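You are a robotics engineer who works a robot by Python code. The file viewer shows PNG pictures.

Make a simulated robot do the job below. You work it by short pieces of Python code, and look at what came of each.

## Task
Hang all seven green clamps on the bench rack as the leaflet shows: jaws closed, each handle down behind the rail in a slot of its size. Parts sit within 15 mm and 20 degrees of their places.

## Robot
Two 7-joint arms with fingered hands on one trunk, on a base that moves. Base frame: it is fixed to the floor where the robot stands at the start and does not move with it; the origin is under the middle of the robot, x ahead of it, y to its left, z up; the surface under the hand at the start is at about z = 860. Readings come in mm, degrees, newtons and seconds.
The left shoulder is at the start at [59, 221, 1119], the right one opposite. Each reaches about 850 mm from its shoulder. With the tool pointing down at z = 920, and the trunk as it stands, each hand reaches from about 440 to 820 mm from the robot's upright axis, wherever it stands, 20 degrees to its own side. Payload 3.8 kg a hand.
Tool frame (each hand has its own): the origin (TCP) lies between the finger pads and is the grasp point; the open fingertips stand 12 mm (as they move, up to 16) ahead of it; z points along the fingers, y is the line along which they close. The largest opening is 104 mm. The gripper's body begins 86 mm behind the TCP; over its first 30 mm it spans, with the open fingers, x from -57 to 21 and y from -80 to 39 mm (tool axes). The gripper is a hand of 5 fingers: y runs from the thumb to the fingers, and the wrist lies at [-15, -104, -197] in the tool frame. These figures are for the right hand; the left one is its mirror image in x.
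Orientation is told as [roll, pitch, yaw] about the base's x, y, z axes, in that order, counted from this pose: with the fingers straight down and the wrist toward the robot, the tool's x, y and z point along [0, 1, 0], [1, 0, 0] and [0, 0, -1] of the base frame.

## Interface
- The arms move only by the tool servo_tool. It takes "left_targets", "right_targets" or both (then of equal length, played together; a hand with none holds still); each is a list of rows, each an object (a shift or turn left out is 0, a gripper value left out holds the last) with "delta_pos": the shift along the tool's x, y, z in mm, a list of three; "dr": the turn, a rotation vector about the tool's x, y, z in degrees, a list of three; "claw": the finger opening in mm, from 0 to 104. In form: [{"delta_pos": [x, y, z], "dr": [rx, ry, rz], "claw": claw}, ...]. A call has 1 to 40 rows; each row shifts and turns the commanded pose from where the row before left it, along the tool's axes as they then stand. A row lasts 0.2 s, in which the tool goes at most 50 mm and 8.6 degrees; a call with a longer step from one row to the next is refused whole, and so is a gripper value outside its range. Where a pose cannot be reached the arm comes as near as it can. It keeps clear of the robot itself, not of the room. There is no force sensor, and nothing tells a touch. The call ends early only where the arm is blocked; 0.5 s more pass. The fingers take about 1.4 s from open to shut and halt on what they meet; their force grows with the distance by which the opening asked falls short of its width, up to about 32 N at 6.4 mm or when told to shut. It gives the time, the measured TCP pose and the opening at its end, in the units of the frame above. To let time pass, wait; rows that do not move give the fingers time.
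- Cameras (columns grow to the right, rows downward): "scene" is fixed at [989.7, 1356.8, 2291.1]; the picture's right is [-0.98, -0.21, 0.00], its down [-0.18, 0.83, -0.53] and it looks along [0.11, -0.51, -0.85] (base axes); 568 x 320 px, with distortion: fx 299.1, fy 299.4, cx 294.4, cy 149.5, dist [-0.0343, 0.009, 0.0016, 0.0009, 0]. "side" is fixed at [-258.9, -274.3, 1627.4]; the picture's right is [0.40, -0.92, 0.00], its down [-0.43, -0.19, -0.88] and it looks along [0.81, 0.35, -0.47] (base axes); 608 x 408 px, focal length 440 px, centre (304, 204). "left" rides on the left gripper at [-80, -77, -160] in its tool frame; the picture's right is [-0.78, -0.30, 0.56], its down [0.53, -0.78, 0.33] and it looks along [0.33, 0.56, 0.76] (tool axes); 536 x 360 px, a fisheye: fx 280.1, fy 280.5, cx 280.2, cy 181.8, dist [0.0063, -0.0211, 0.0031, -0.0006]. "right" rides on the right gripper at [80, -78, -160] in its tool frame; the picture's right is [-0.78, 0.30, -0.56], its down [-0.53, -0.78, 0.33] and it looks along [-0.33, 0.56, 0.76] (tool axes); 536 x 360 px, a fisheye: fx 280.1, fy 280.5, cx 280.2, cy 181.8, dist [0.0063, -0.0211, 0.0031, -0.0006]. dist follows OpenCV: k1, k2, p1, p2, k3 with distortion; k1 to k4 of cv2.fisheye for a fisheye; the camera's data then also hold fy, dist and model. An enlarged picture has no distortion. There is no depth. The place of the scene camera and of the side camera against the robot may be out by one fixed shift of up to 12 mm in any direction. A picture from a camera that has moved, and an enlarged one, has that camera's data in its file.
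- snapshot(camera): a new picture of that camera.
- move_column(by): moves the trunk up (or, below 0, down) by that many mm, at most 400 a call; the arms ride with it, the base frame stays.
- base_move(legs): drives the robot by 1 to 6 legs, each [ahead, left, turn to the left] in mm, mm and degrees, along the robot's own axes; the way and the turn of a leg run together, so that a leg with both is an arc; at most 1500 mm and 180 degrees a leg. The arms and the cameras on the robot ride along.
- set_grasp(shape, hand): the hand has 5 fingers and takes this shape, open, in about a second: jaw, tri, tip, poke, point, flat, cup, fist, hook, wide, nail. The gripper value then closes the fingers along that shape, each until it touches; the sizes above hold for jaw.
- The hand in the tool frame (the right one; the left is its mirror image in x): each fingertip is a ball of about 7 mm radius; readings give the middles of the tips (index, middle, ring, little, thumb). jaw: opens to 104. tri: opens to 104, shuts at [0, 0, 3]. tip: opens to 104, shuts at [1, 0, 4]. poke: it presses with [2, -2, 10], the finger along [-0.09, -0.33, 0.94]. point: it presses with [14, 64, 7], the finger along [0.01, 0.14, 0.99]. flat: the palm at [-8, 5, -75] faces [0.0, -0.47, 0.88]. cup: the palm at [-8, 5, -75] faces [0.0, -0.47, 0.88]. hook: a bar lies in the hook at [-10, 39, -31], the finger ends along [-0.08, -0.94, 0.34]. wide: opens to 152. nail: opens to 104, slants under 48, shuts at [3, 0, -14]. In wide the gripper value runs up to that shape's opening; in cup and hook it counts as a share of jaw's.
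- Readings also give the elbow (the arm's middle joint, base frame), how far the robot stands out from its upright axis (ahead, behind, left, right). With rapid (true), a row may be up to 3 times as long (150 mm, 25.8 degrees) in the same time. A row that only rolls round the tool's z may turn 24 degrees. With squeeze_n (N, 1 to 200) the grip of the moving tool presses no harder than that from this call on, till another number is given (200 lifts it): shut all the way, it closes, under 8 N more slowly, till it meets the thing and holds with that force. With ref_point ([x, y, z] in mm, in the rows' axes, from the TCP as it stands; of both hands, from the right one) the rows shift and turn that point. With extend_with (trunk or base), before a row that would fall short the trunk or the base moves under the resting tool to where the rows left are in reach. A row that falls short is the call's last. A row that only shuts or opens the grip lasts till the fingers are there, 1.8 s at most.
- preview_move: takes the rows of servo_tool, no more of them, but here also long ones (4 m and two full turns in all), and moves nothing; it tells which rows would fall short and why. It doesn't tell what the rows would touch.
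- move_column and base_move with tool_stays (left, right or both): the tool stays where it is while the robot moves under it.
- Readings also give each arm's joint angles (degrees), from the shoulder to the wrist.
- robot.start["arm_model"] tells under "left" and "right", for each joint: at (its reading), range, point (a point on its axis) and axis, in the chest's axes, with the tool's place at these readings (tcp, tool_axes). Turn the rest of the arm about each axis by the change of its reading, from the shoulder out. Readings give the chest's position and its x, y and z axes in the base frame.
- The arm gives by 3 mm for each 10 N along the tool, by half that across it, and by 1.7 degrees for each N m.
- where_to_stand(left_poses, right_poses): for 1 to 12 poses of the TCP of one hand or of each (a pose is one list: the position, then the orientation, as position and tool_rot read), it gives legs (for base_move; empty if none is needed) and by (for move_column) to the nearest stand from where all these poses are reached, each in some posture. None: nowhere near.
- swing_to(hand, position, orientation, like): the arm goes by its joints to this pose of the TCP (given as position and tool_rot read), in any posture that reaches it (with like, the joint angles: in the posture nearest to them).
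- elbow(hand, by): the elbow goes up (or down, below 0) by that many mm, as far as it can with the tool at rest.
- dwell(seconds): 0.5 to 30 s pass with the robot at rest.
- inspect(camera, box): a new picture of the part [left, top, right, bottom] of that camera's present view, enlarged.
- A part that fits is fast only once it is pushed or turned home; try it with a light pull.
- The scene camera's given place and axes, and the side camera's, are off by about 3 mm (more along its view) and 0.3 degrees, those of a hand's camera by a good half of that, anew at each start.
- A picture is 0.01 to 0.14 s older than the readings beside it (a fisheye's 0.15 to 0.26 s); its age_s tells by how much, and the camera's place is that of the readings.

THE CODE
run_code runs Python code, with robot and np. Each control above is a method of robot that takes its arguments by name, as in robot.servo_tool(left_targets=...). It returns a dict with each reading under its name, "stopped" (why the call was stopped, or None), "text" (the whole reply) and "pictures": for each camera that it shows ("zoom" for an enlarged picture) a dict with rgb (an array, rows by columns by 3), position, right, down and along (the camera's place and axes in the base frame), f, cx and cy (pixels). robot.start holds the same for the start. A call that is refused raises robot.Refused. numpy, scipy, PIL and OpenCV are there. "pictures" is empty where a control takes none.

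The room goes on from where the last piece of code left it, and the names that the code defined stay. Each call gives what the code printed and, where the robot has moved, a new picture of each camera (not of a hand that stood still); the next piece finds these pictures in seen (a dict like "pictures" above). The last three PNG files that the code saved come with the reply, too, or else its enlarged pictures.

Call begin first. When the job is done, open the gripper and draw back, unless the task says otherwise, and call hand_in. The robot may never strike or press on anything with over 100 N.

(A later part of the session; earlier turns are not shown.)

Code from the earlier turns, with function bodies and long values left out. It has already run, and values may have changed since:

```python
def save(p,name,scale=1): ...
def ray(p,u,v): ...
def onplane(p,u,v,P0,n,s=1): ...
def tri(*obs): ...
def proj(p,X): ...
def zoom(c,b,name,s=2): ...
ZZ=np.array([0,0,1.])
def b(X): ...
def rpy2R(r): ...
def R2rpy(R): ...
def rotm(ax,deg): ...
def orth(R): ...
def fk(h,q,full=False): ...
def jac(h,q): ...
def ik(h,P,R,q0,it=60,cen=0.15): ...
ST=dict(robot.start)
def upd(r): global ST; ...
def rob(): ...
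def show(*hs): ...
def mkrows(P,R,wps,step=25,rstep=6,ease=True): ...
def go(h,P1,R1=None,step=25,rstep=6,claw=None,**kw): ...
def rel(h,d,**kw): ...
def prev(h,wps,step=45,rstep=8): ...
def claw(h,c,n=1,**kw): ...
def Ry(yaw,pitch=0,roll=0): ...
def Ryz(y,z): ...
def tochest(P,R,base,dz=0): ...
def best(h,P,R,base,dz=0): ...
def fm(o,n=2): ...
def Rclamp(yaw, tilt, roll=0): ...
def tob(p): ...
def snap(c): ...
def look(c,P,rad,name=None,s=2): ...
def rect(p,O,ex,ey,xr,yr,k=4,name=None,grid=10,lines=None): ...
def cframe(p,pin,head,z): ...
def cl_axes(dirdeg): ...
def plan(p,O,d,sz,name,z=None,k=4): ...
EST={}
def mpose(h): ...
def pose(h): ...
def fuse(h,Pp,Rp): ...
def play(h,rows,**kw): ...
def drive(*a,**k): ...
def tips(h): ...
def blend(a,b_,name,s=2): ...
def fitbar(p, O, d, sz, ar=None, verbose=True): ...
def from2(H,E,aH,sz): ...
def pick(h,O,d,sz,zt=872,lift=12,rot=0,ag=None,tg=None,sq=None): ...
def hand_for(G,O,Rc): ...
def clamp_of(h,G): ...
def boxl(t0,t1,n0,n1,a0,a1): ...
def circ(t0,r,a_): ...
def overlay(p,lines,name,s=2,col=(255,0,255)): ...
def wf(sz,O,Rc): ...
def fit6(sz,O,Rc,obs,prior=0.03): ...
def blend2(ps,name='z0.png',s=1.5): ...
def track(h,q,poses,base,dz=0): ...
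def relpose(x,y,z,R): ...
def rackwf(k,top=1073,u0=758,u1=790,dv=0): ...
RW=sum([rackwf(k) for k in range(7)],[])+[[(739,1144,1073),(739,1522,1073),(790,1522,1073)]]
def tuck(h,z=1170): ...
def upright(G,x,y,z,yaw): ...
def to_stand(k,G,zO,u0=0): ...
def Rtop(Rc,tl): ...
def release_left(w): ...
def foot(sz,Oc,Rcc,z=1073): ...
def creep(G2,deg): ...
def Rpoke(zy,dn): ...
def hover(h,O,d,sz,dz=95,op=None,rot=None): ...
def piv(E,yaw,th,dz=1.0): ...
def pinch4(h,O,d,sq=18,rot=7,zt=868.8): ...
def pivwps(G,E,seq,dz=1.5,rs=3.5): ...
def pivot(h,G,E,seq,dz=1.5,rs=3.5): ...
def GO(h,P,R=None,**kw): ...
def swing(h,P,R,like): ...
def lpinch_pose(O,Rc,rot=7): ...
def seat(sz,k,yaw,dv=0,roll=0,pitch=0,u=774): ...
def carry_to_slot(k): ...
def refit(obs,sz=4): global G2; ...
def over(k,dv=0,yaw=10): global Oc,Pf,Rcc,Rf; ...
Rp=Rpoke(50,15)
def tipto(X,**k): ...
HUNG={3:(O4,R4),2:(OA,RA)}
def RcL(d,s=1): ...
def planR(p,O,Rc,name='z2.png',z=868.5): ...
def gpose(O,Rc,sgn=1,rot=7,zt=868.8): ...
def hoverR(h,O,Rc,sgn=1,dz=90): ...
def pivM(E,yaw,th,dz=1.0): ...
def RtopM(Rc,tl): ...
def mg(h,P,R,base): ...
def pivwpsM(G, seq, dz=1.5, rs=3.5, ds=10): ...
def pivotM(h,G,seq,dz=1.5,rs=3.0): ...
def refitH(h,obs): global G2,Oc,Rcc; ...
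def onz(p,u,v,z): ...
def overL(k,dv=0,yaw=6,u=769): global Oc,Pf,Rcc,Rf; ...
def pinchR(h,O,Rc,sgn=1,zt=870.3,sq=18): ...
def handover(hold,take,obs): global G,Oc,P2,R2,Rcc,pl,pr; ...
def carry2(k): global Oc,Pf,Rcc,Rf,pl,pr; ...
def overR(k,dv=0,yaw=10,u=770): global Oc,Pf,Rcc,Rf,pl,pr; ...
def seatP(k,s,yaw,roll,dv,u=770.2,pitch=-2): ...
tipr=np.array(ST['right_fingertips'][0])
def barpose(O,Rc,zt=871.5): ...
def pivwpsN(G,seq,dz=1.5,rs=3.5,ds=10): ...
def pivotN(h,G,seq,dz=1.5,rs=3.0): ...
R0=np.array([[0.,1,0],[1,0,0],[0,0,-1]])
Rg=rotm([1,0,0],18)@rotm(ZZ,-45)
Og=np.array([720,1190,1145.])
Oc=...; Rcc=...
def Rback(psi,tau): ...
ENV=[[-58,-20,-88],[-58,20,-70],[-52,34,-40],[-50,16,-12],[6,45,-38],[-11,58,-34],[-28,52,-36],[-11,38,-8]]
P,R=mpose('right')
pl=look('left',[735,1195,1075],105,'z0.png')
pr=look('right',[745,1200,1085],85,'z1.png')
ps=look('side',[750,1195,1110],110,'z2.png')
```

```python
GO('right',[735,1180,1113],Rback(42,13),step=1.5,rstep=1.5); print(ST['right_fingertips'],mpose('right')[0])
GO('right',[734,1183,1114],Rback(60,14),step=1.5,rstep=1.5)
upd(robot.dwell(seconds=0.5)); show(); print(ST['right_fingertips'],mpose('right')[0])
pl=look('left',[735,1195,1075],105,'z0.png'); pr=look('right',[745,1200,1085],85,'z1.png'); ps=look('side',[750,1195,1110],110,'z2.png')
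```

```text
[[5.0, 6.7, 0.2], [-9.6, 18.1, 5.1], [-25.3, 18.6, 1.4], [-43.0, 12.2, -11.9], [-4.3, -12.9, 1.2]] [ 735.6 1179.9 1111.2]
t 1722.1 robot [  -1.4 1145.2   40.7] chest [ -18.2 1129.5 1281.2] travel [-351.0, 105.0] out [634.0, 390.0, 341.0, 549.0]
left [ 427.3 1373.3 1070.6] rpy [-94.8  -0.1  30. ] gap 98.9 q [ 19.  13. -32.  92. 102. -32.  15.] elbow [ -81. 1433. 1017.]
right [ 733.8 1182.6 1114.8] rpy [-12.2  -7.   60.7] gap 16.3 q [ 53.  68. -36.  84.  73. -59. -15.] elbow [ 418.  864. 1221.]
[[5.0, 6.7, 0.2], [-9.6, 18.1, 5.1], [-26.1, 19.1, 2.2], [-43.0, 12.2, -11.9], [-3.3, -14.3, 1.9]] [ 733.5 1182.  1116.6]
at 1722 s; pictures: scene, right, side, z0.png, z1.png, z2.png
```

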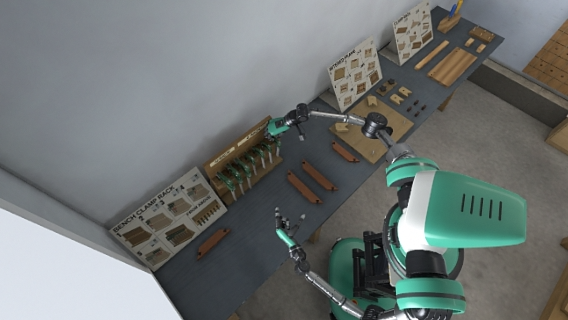

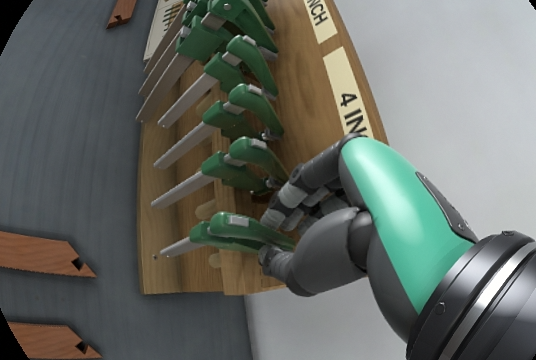

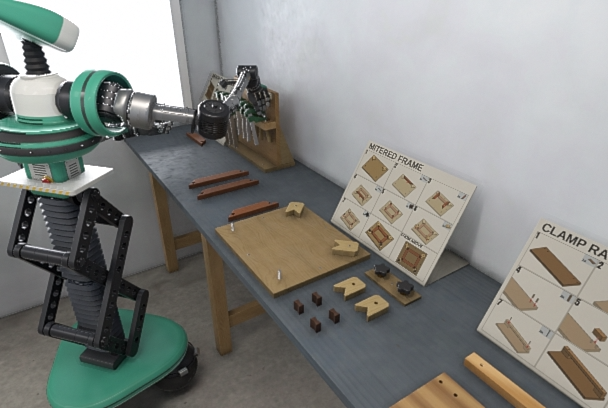

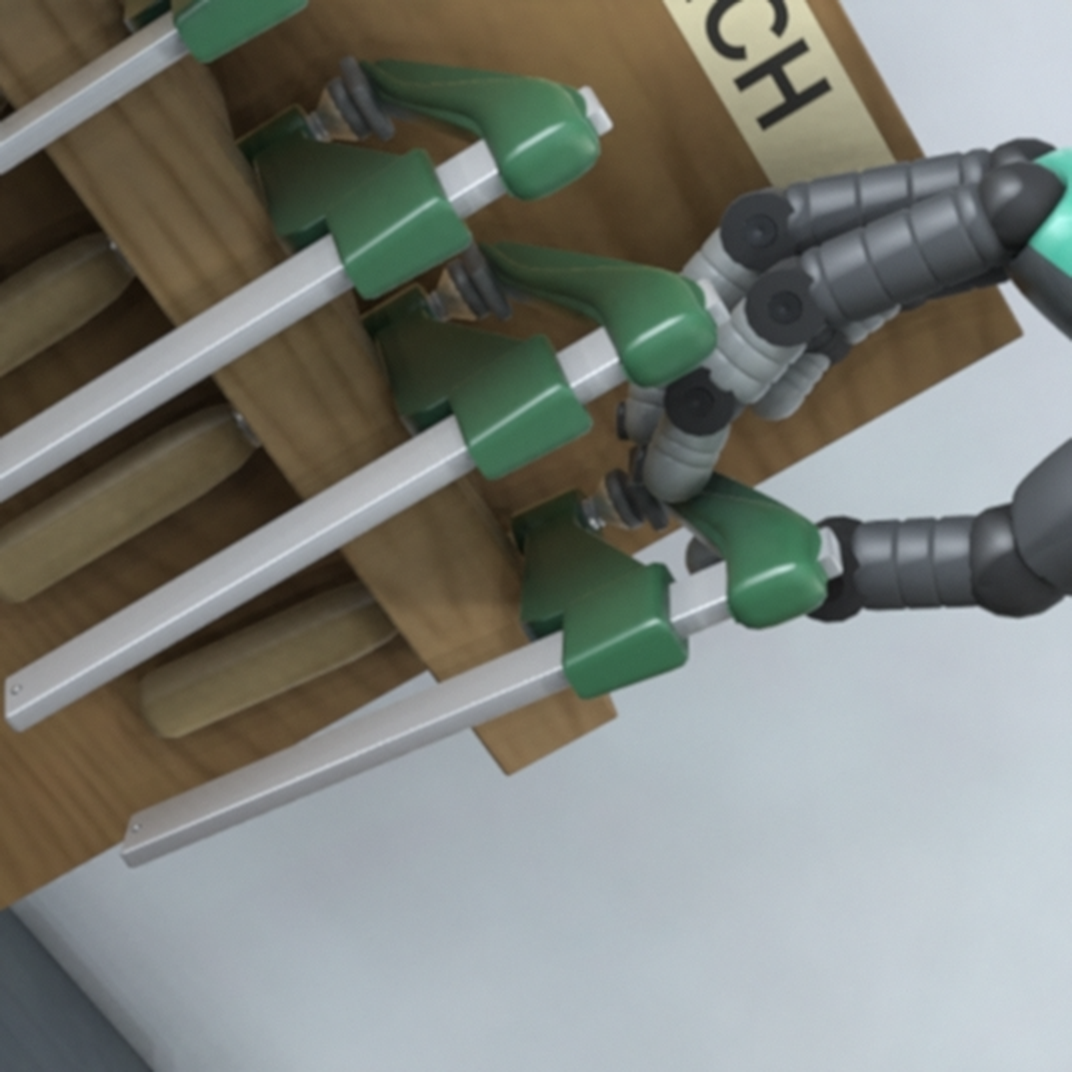

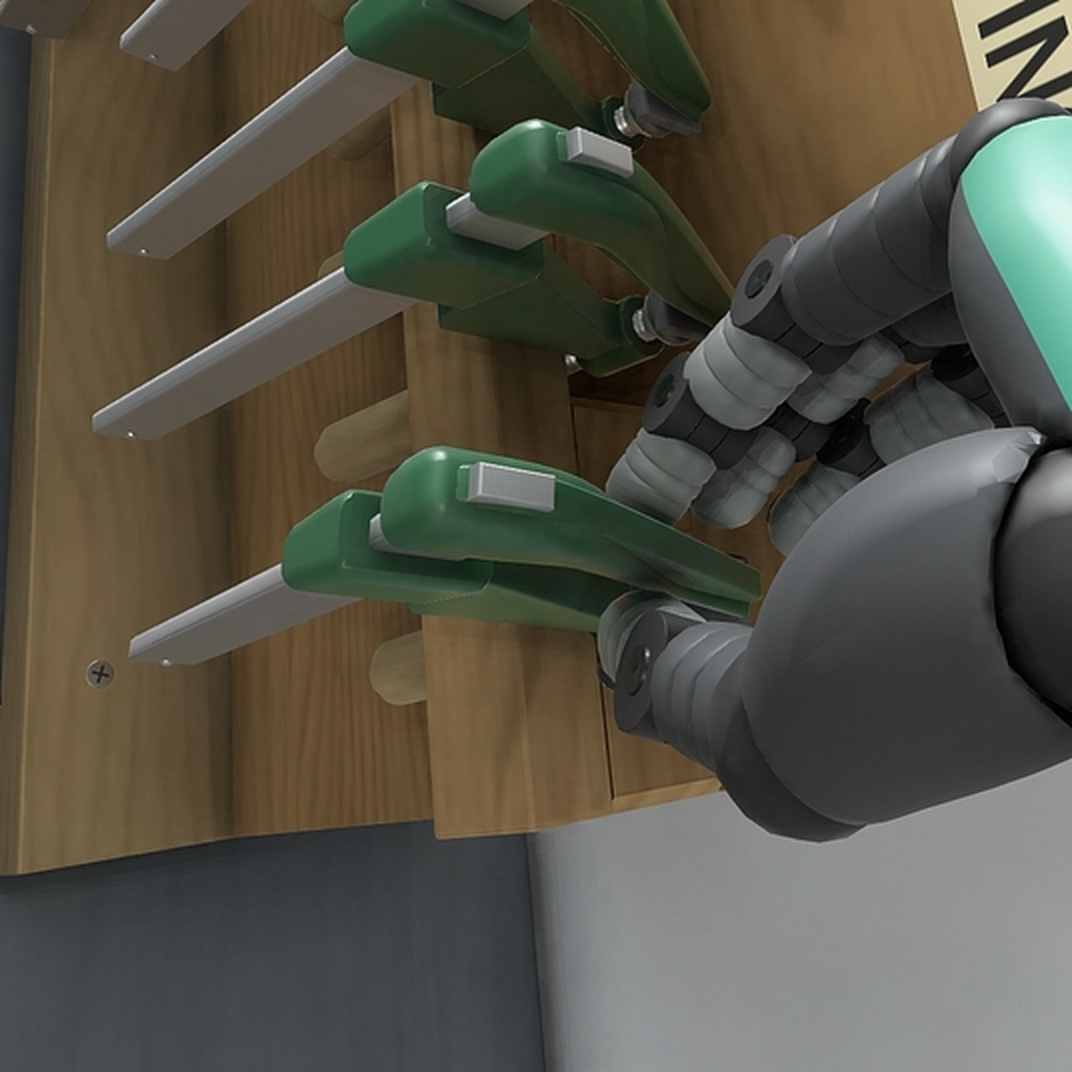

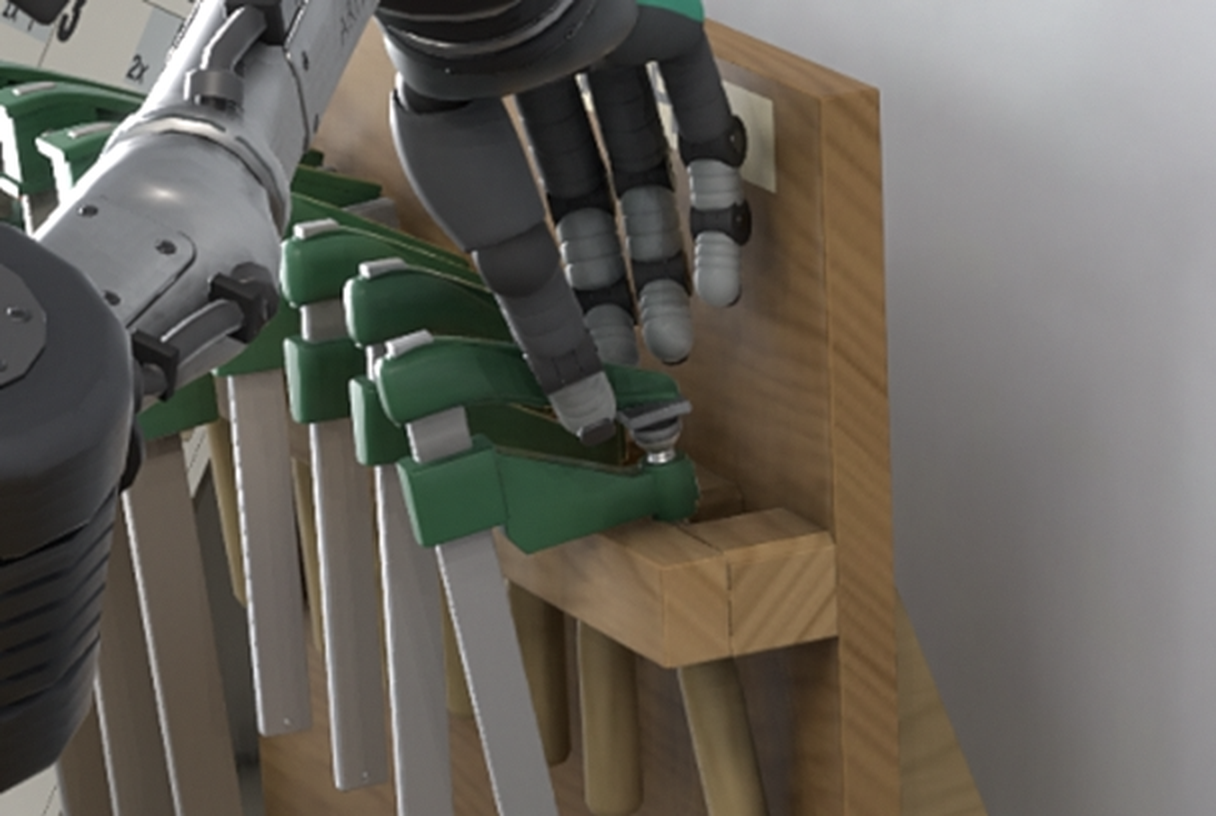

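```python
Oc,Rcc=fit6(4,np.array([695,1181,1133.]),rotm([0,1,0],-12),[(pl,'pin+',136,828),(pl,'top',831,552),(pr,'top',516,482),(pr,'pin-',165,662),(pl,'hend',158,710),(pl,'pad',640,500)],prior=0.005)
print('nut',Oc+Rcc@[57.5,0,-62],'hend',Oc+Rcc@[57.5,0,-164],'bar at rail',Oc+Rcc@[0,0,-80],'bar end',Oc+Rcc@[0,0,-158])
P,R=mpose('right'); print([(Rcc.T@(P+R@f-Oc)).round(1) for f in ST['right_fingertips']])
O6,R6=fit6(4,*HUNG[5],[(pl,'pin+',16,689),(pl,'top',712,300),(pr,'top',603,148),(pr,'pin-',130,435),(pl,'hend',-2,573),(pl,'pad',483,280)],prior=0.005)
overlay(pl,wf(4,Oc,Rcc)+wf(4,O6,R6),'z0.png'); overlay(pr,wf(4,Oc,Rcc)+RW,'z1.png')
```

```text
O [ 689.9 1186.6 1130. ] rpy [  2.  -10.7 -11.4] res [1.8 1.8 2.2 1.8 0.7 1.6]
nut [ 757.  1175.2 1079.7] hend [ 776.2 1174.9  979.6] bar at rail [ 705.  1186.3 1051.4] bar end [ 719.7 1186.1  974.8]
[array([ 37.8,  11.3, -21.5]), array([ 55.6,  17.4, -25.4]), array([ 71.3,  13. , -21.8]), array([84.3,  0.7, -7.2]), array([ 39. , -11.2, -23.6])]
O [ 706.6 1235.8 1136.5] rpy [-0.2 -0.9 -2.9] res [1.8 1.9 1.8 1.7 1.  0.6]
at 1722 s; pictures: z0.png, z1.png
```

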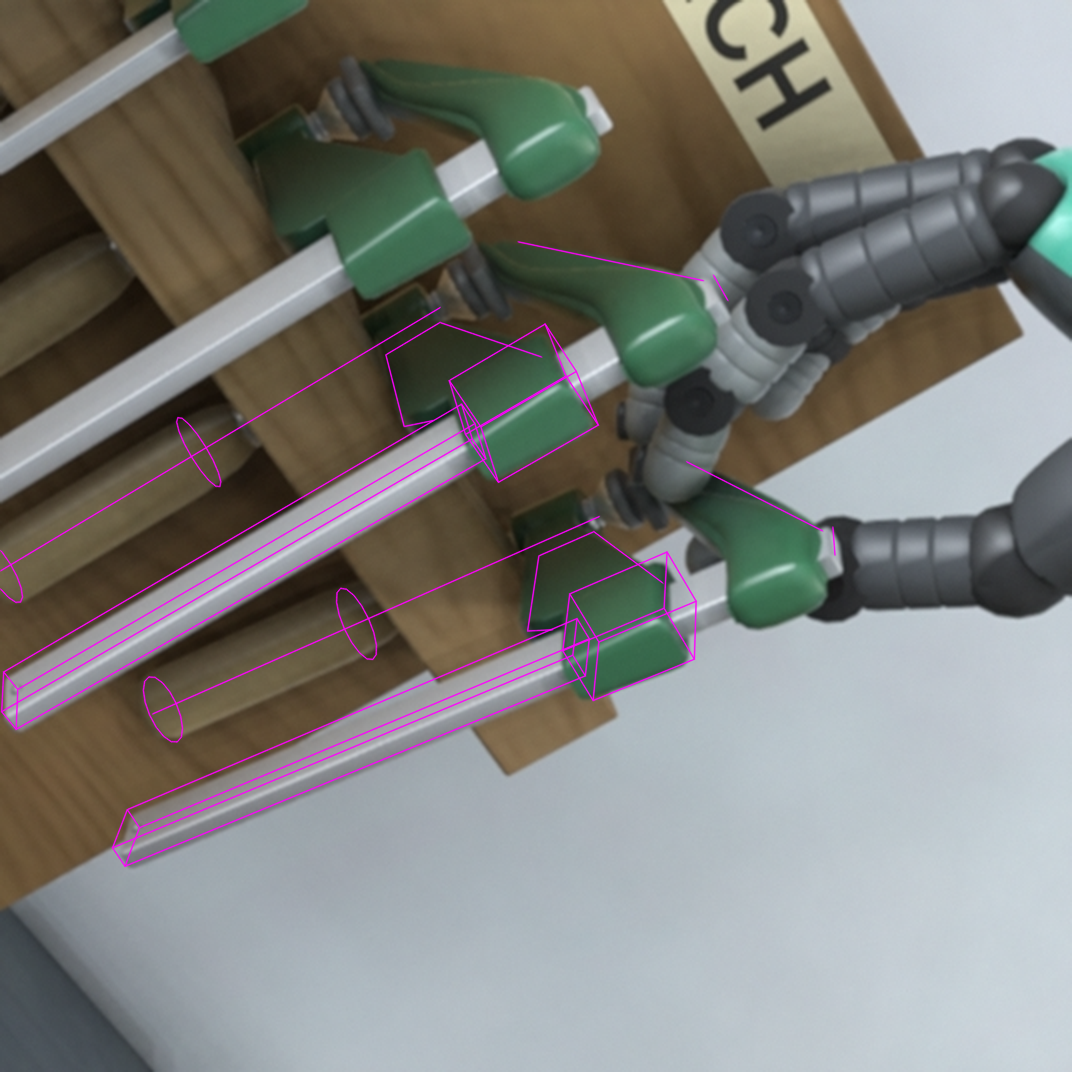

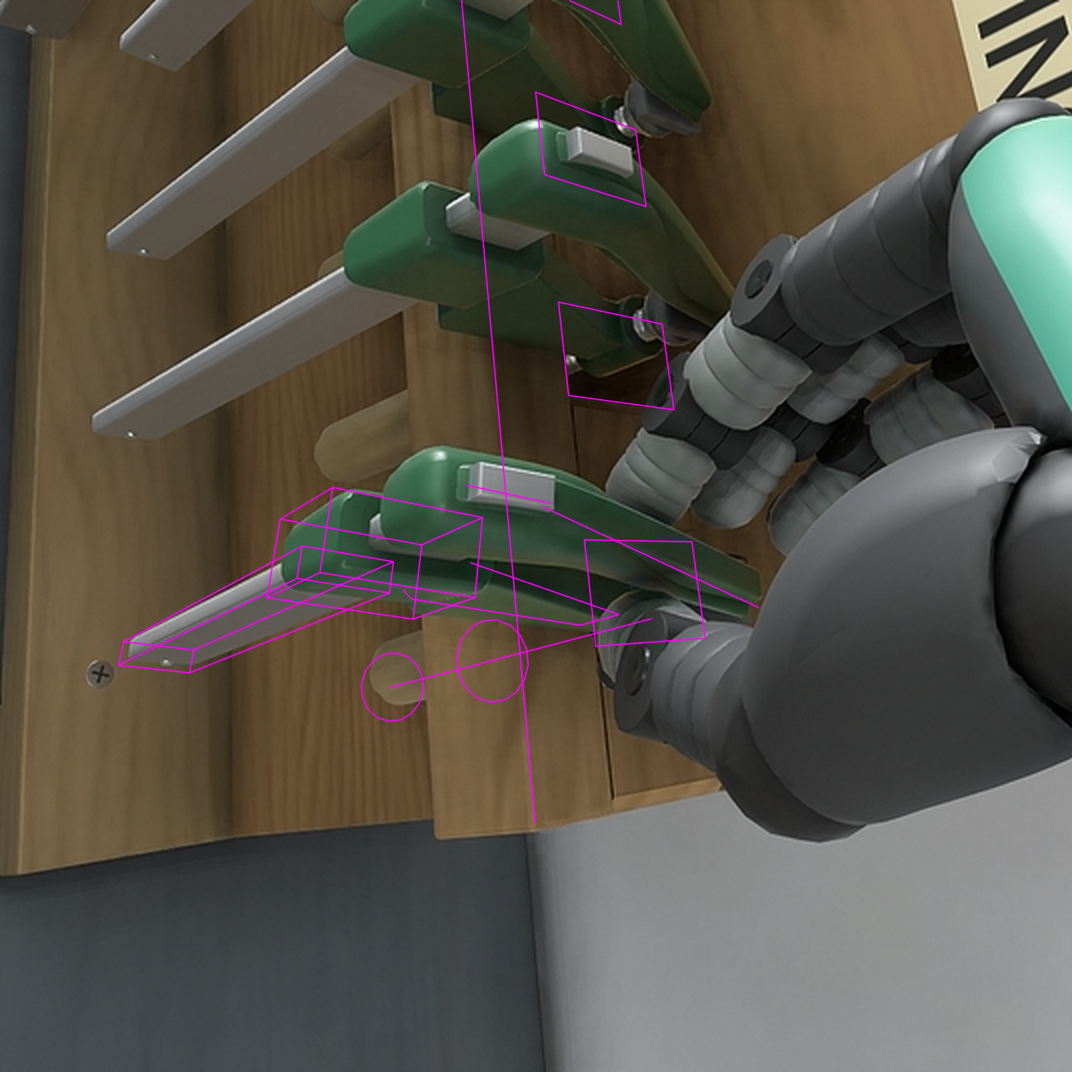

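```python
claw('right',26,n=4); upd(robot.dwell(seconds=0.5)); print(ST['right_fingertips'],ST['right_finger_gap'],mpose('right')[0])
pl=look('left',[735,1195,1075],105); pr=look('right',[745,1200,1085],85)
overlay(pl,wf(4,Oc,Rcc)+wf(4,O6,R6),'z0.png'); overlay(pr,wf(4,Oc,Rcc)+RW,'z1.png')
```

```text
[[5.5, 20.2, 3.8], [-10.2, 19.7, 3.3], [-27.0, 20.7, 1.2], [-43.2, 21.4, -13.3], [0.3, -21.4, 2.6]] 24.7 [ 733.5 1181.9 1116.7]
at 1724 s; pictures: scene, right, side, z0.png, z1.png
```

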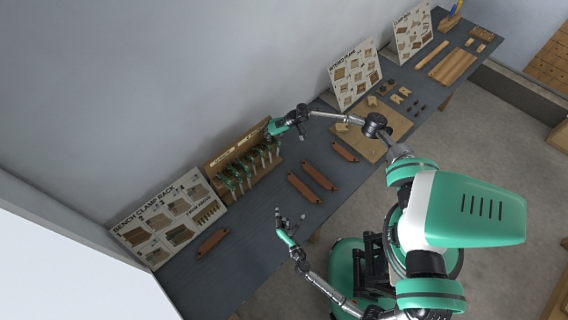

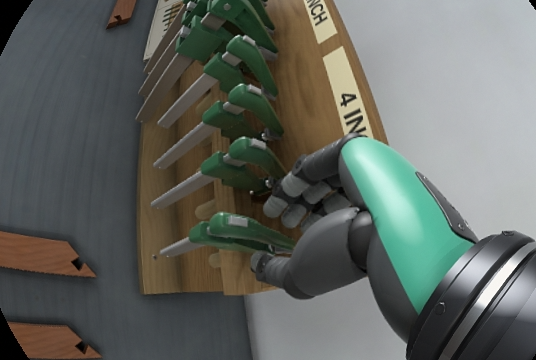

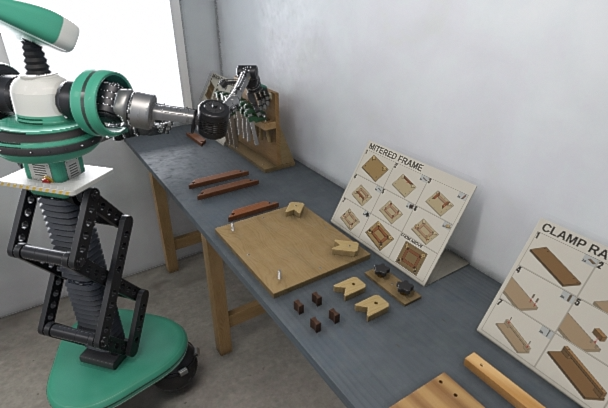

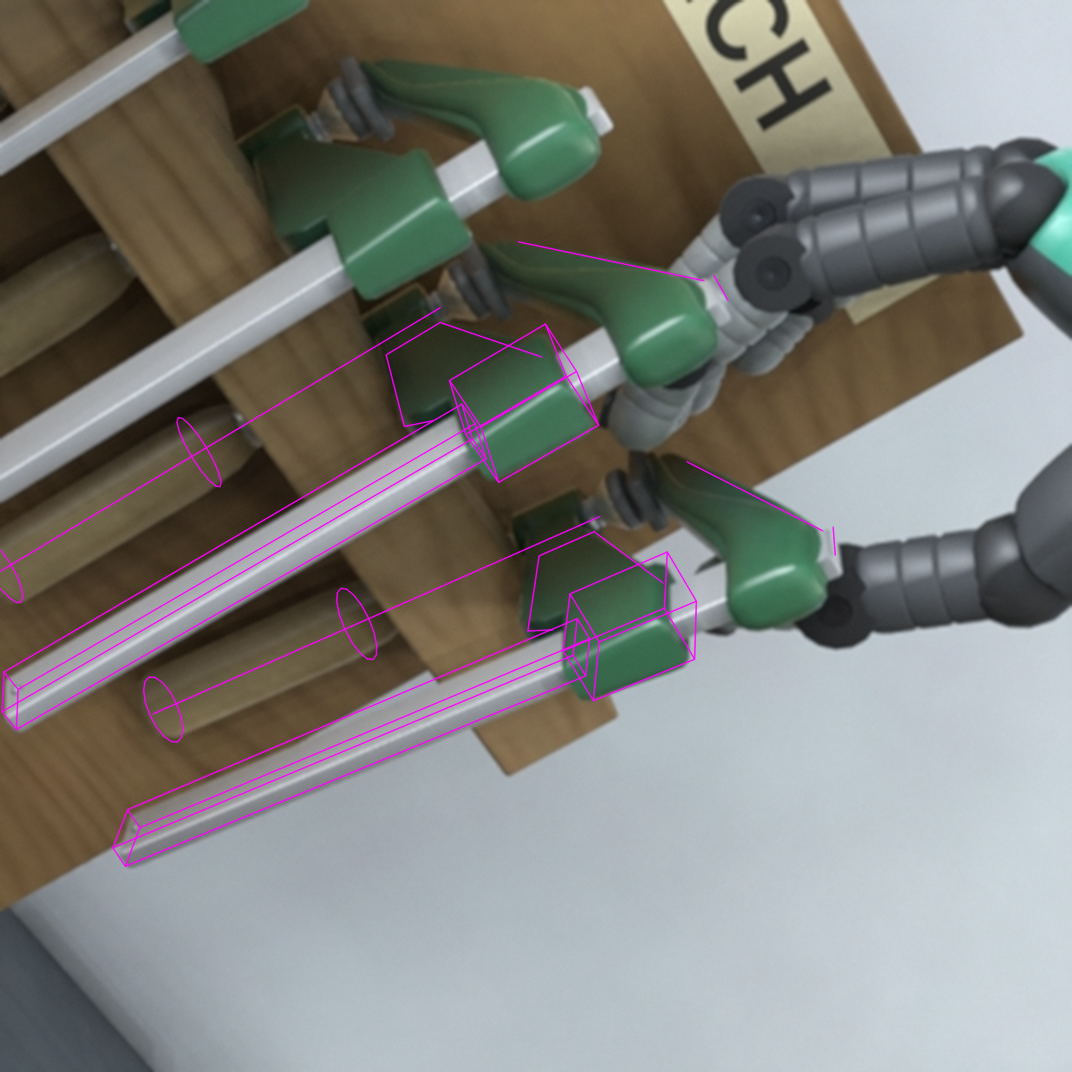

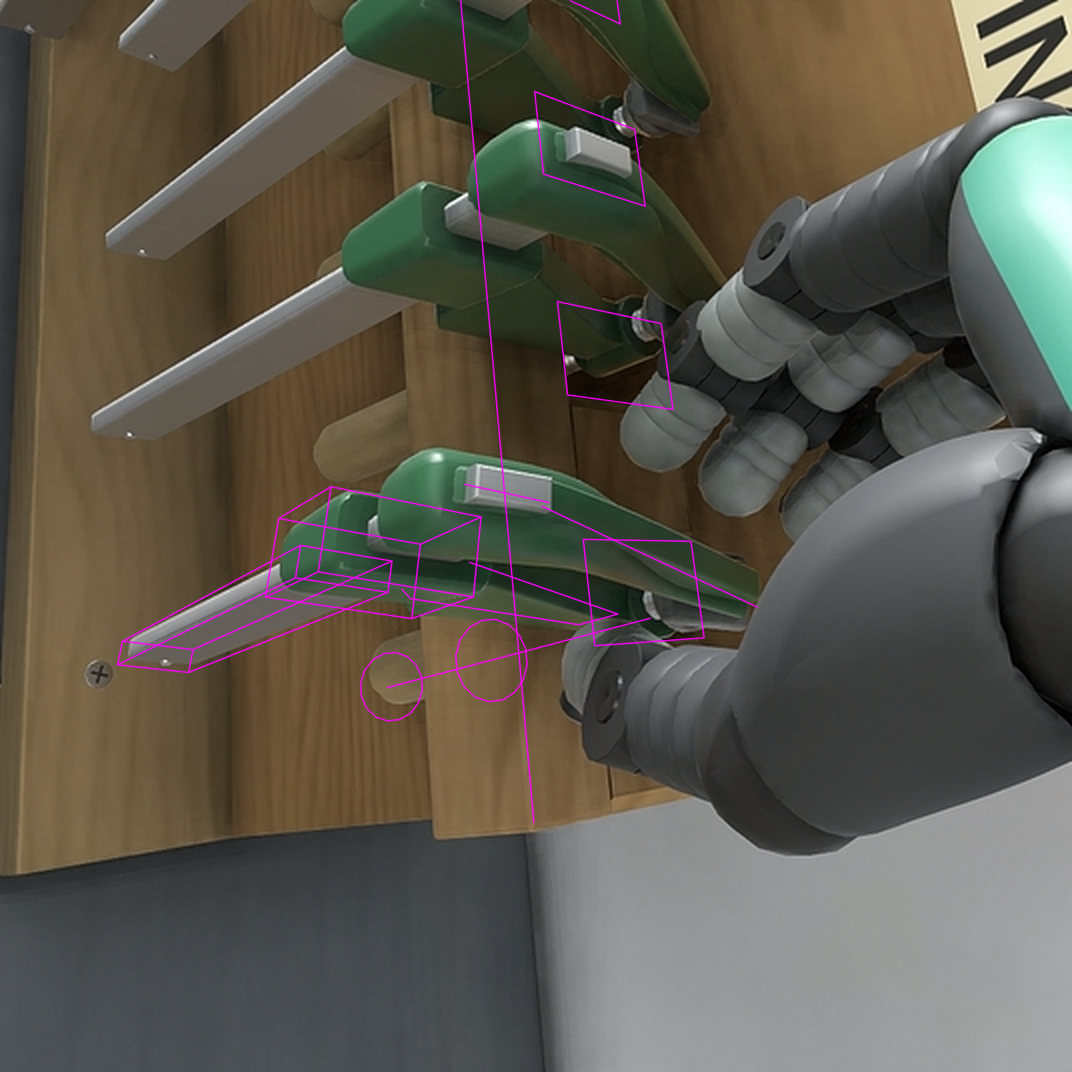

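```python
rel('right',[-5,0,25],step=4); rel('right',[-10,0,35],step=7); rel('right',[-90,-40,10],step=14)
upd(robot.dwell(seconds=0.5)); show()
pl=look('left',[735,1195,1075],105); pr=look('right',[735,1200,1075],105)
overlay(pl,wf(4,Oc,Rcc)+wf(4,O6,R6),'z0.png'); save(pr,'z1.png',2)
print(R2rpy(Rp),Rp,tipr)
```

```text
t 1731.1 robot [  -1.4 1145.2   40.7] chest [ -18.2 1129.5 1281.2] travel [-351.0, 105.0] out [541.0, 390.0, 341.0, 576.0]
left [ 427.3 1373.2 1070.7] rpy [-94.8  -0.1  30. ] gap 98.9 q [ 19.  13. -32.  92. 102. -32.  15.] elbow [ -81. 1433. 1017.]
right [ 628.2 1142.7 1185.1] rpy [-12.1  -7.1  60.6] gap 24.7 q [ 47.  94. -32. 112.  86. -57.  -1.] elbow [ 357.  777. 1302.]
[-75.   0. 140.] [[-0.2 -0.8  0.6]
 [-0.2  0.6  0.7]
 [-1.  -0.  -0.3]] [1.4 0.2 2.9]
at 1731 s; pictures: scene, right, side, z0.png, z1.png
```

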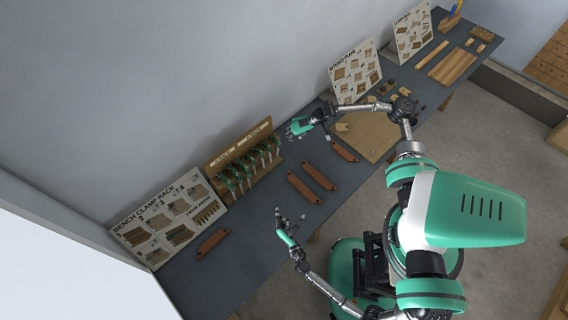

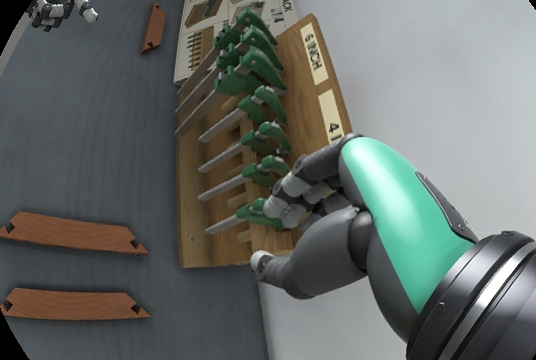

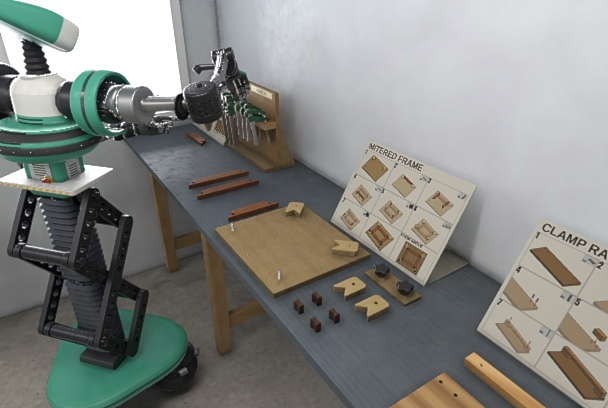

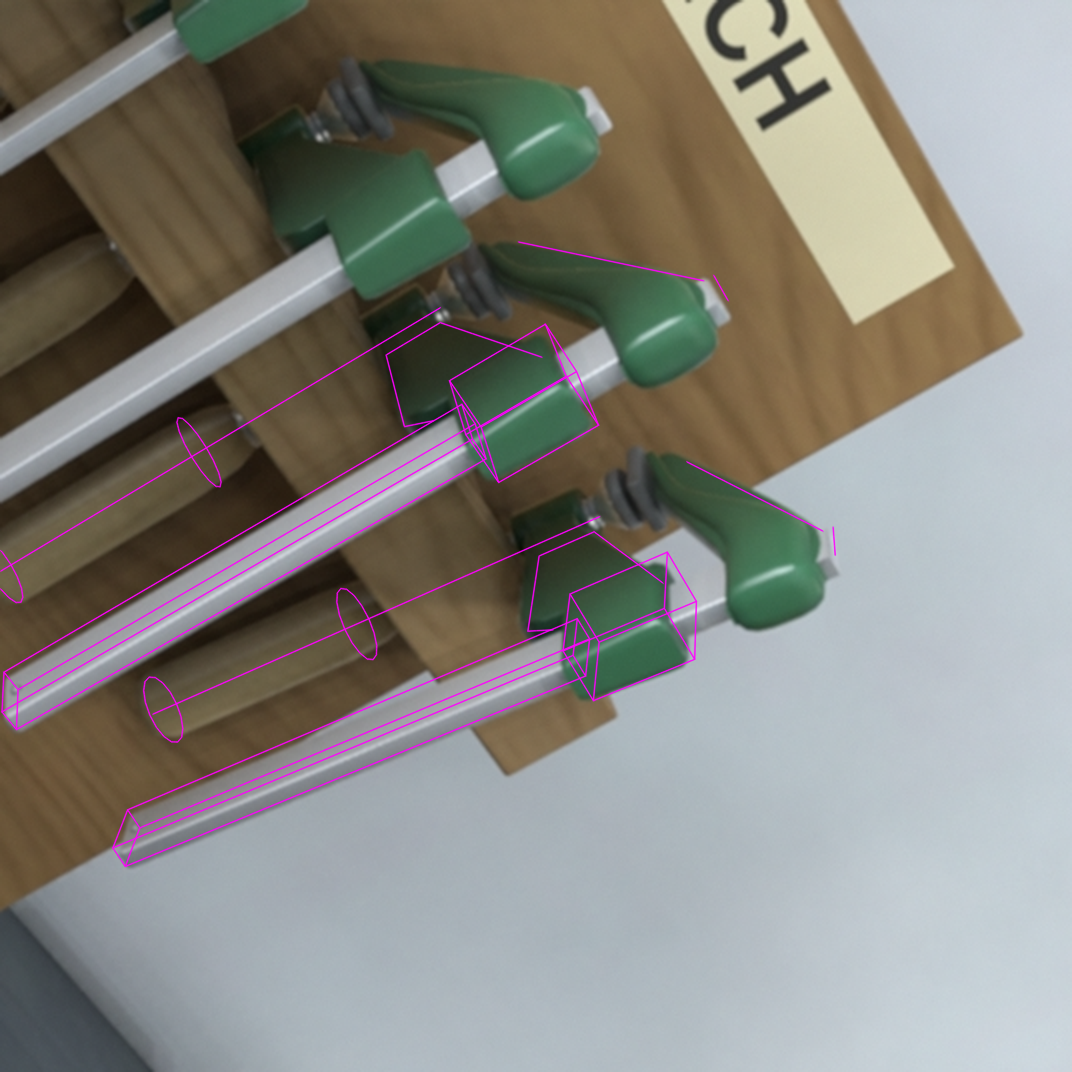

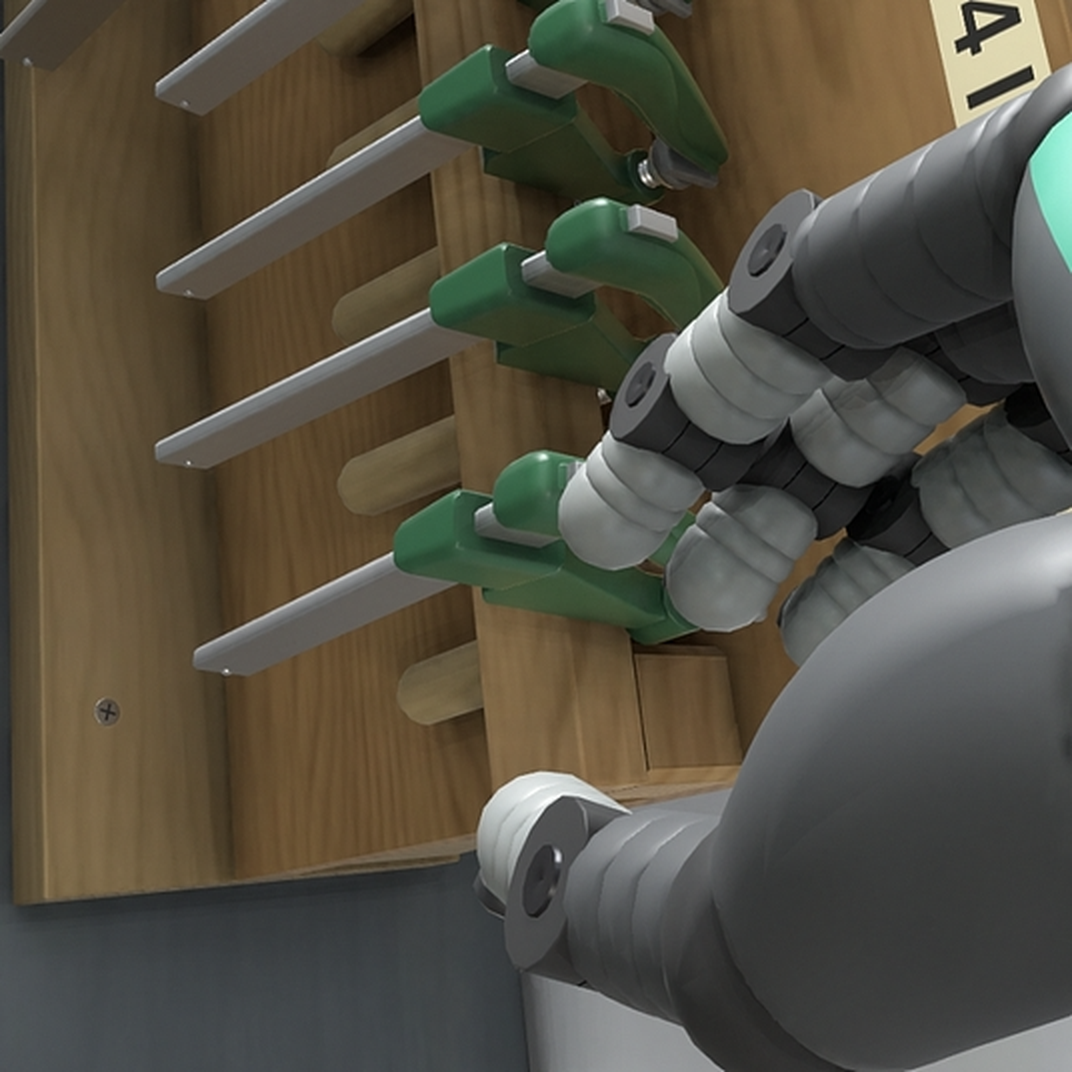

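```python
HUNG[5]=(O6,R6); HUNG[6]=(Oc.copy(),Rcc.copy())
GO('right',[540,1060,1200],None,step=20)
upd(robot.set_grasp(shape='poke',hand='right')); EST.pop('right',None)
r=swing('right',[540,1040,1190],Rp,[-20,60,40,115,-35,70,25]); print(r.get('stopped')); show()
GO('right',[610,1110,1120],Rp,step=15); upd(robot.dwell(seconds=0.5)); show(); print(ST['right_fingertips'])
pr=look('right',[735,1190,1070],110); overlay(pr,wf(4,Oc,Rcc)+wf(4,O6,R6),'z1.png')
pl=look('left',[735,1195,1075],105); overlay(pl,wf(4,Oc,Rcc),'z0.png')
```

```text
None
t 1738.4 robot [  -1.4 1145.2   40.7] chest [ -18.2 1129.1 1282.4] travel [-351.0, 105.0] out [541.0, 390.0, 341.0, 620.0]
left [ 427.2 1373.2 1070.7] rpy [-94.8  -0.1  30. ] gap 98.9 q [ 19.  13. -32.  92. 102. -32.  15.] elbow [ -81. 1431. 1014.]
right [ 541.1 1040.2 1189.5] rpy [-75.1  -0.2 140. ] gap 0.1 q [ 63. 129. -81. 116.   9.  58.  -7.] elbow [ 214.  713. 1364.]
t 1741.5 robot [  -1.4 1145.2   40.7] chest [ -18.2 1129.1 1282.4] travel [-351.0, 105.0] out [541.0, 390.0, 341.0, 614.0]
left [ 427.3 1373.2 1070.7] rpy [-94.8  -0.1  30. ] gap 98.9 q [ 19.  13. -32.  92. 102. -32.  15.] elbow [ -81. 1431. 1014.]
right [ 609.7 1109.7 1119.9] rpy [-75.   -0.1 140. ] gap 0.1 q [ 61. 107. -82. 103.   8.  50. -12.] elbow [ 311.  739. 1312.]
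[[3.2, -1.5, 2.1], [-8.3, -4.9, -47.5], [-25.2, -7.1, -55.1], [-37.3, -8.7, -62.7], [6.1, -3.5, -40.7]]
at 1742 s; pictures: scene, right, side, z1.png, z0.png
```

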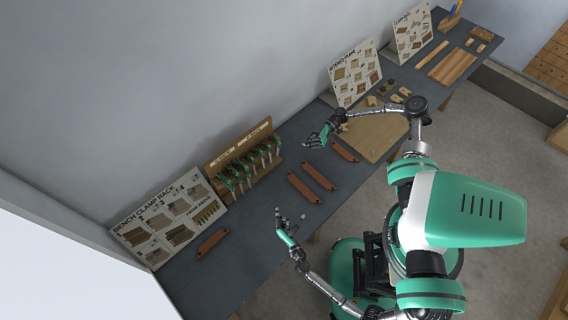

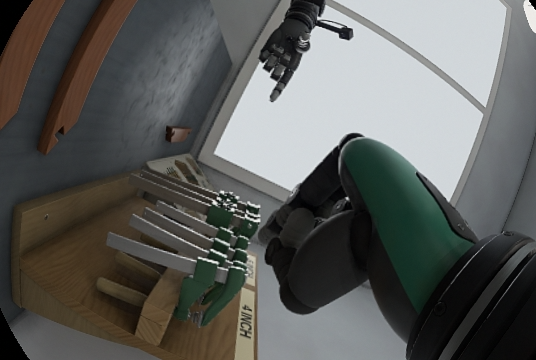

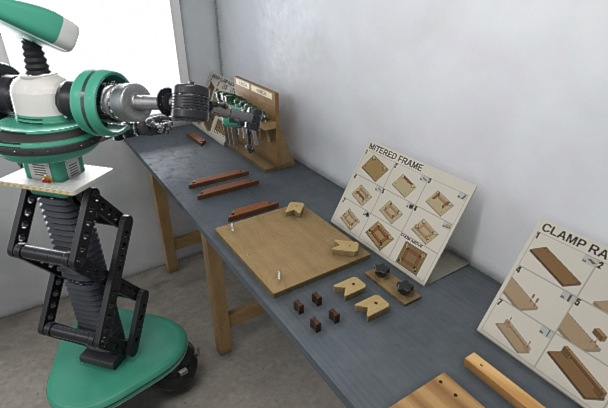

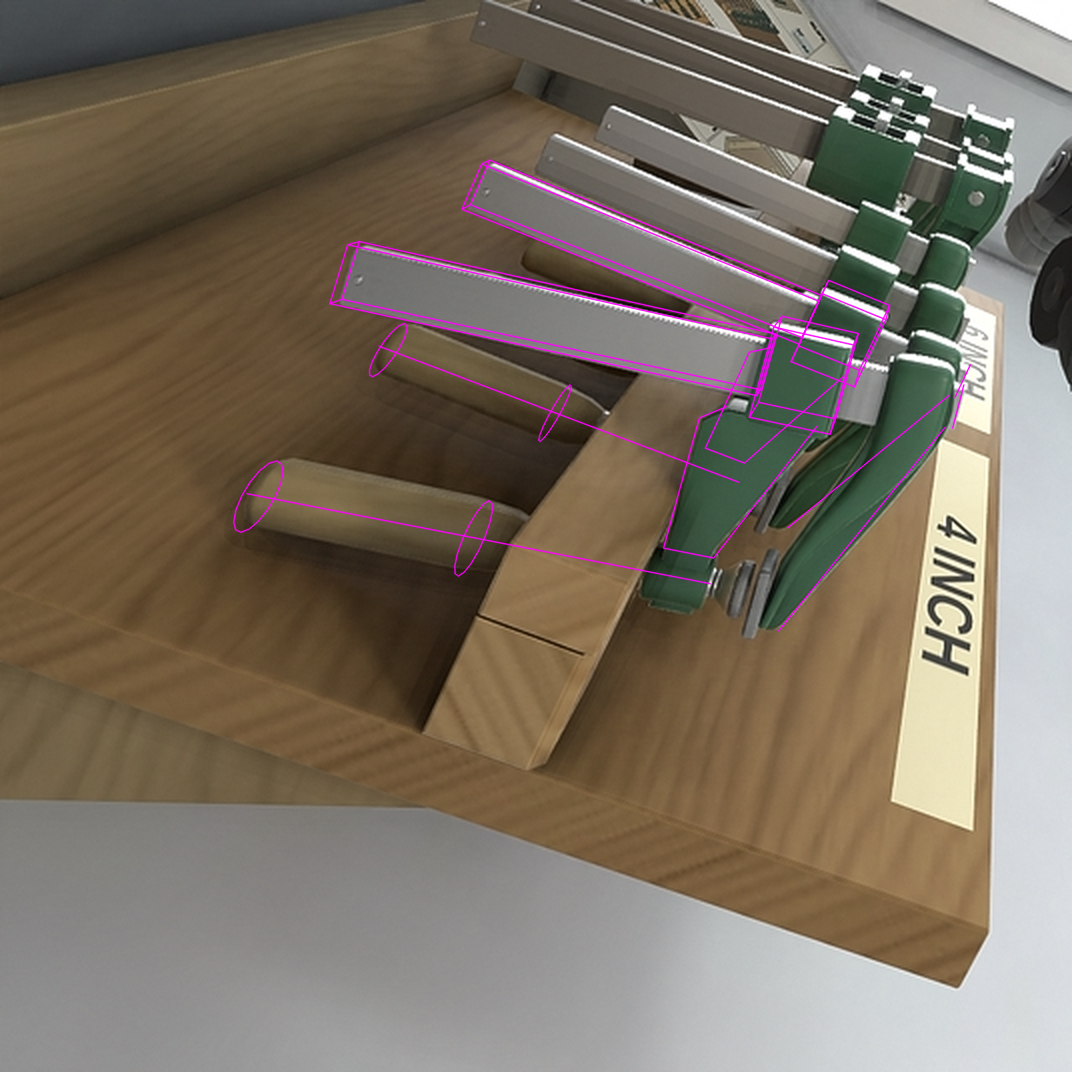

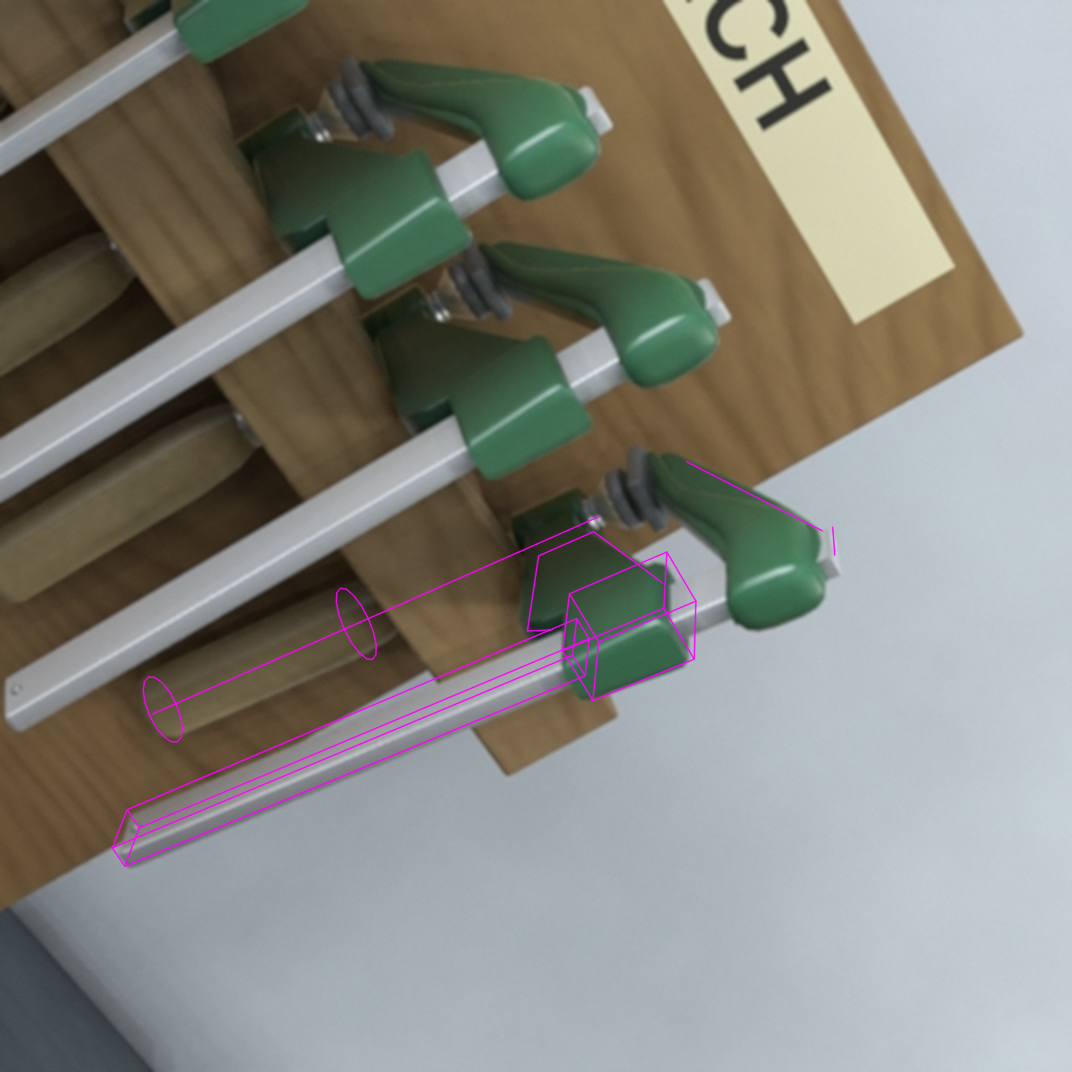

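```python
tipr=np.array(ST['right_fingertips'][0]); Cp=Oc+Rcc@[-18.5,0,-41]; print(Cp)
tipto(Cp+[-35,-5,0],step=10); tipto(Cp-4*Rcc[:,0],step=4); upd(robot.dwell(seconds=0.5))
P,R=mpose('right'); print(P+R@ST['right_fingertips'][0])
pr=look('right',[715,1185,1080],65,'z1.png'); pl=look('left',[700,1187,1090],55,'z0.png'); pc=look('scene',[700,1187,1090],100,'z2.png')
```

```text
[ 679.8 1190.1 1086.3]
[ 676.8 1190.3 1086.6]
at 1747 s; pictures: scene, right, side, z1.png, z0.png, z2.png
```

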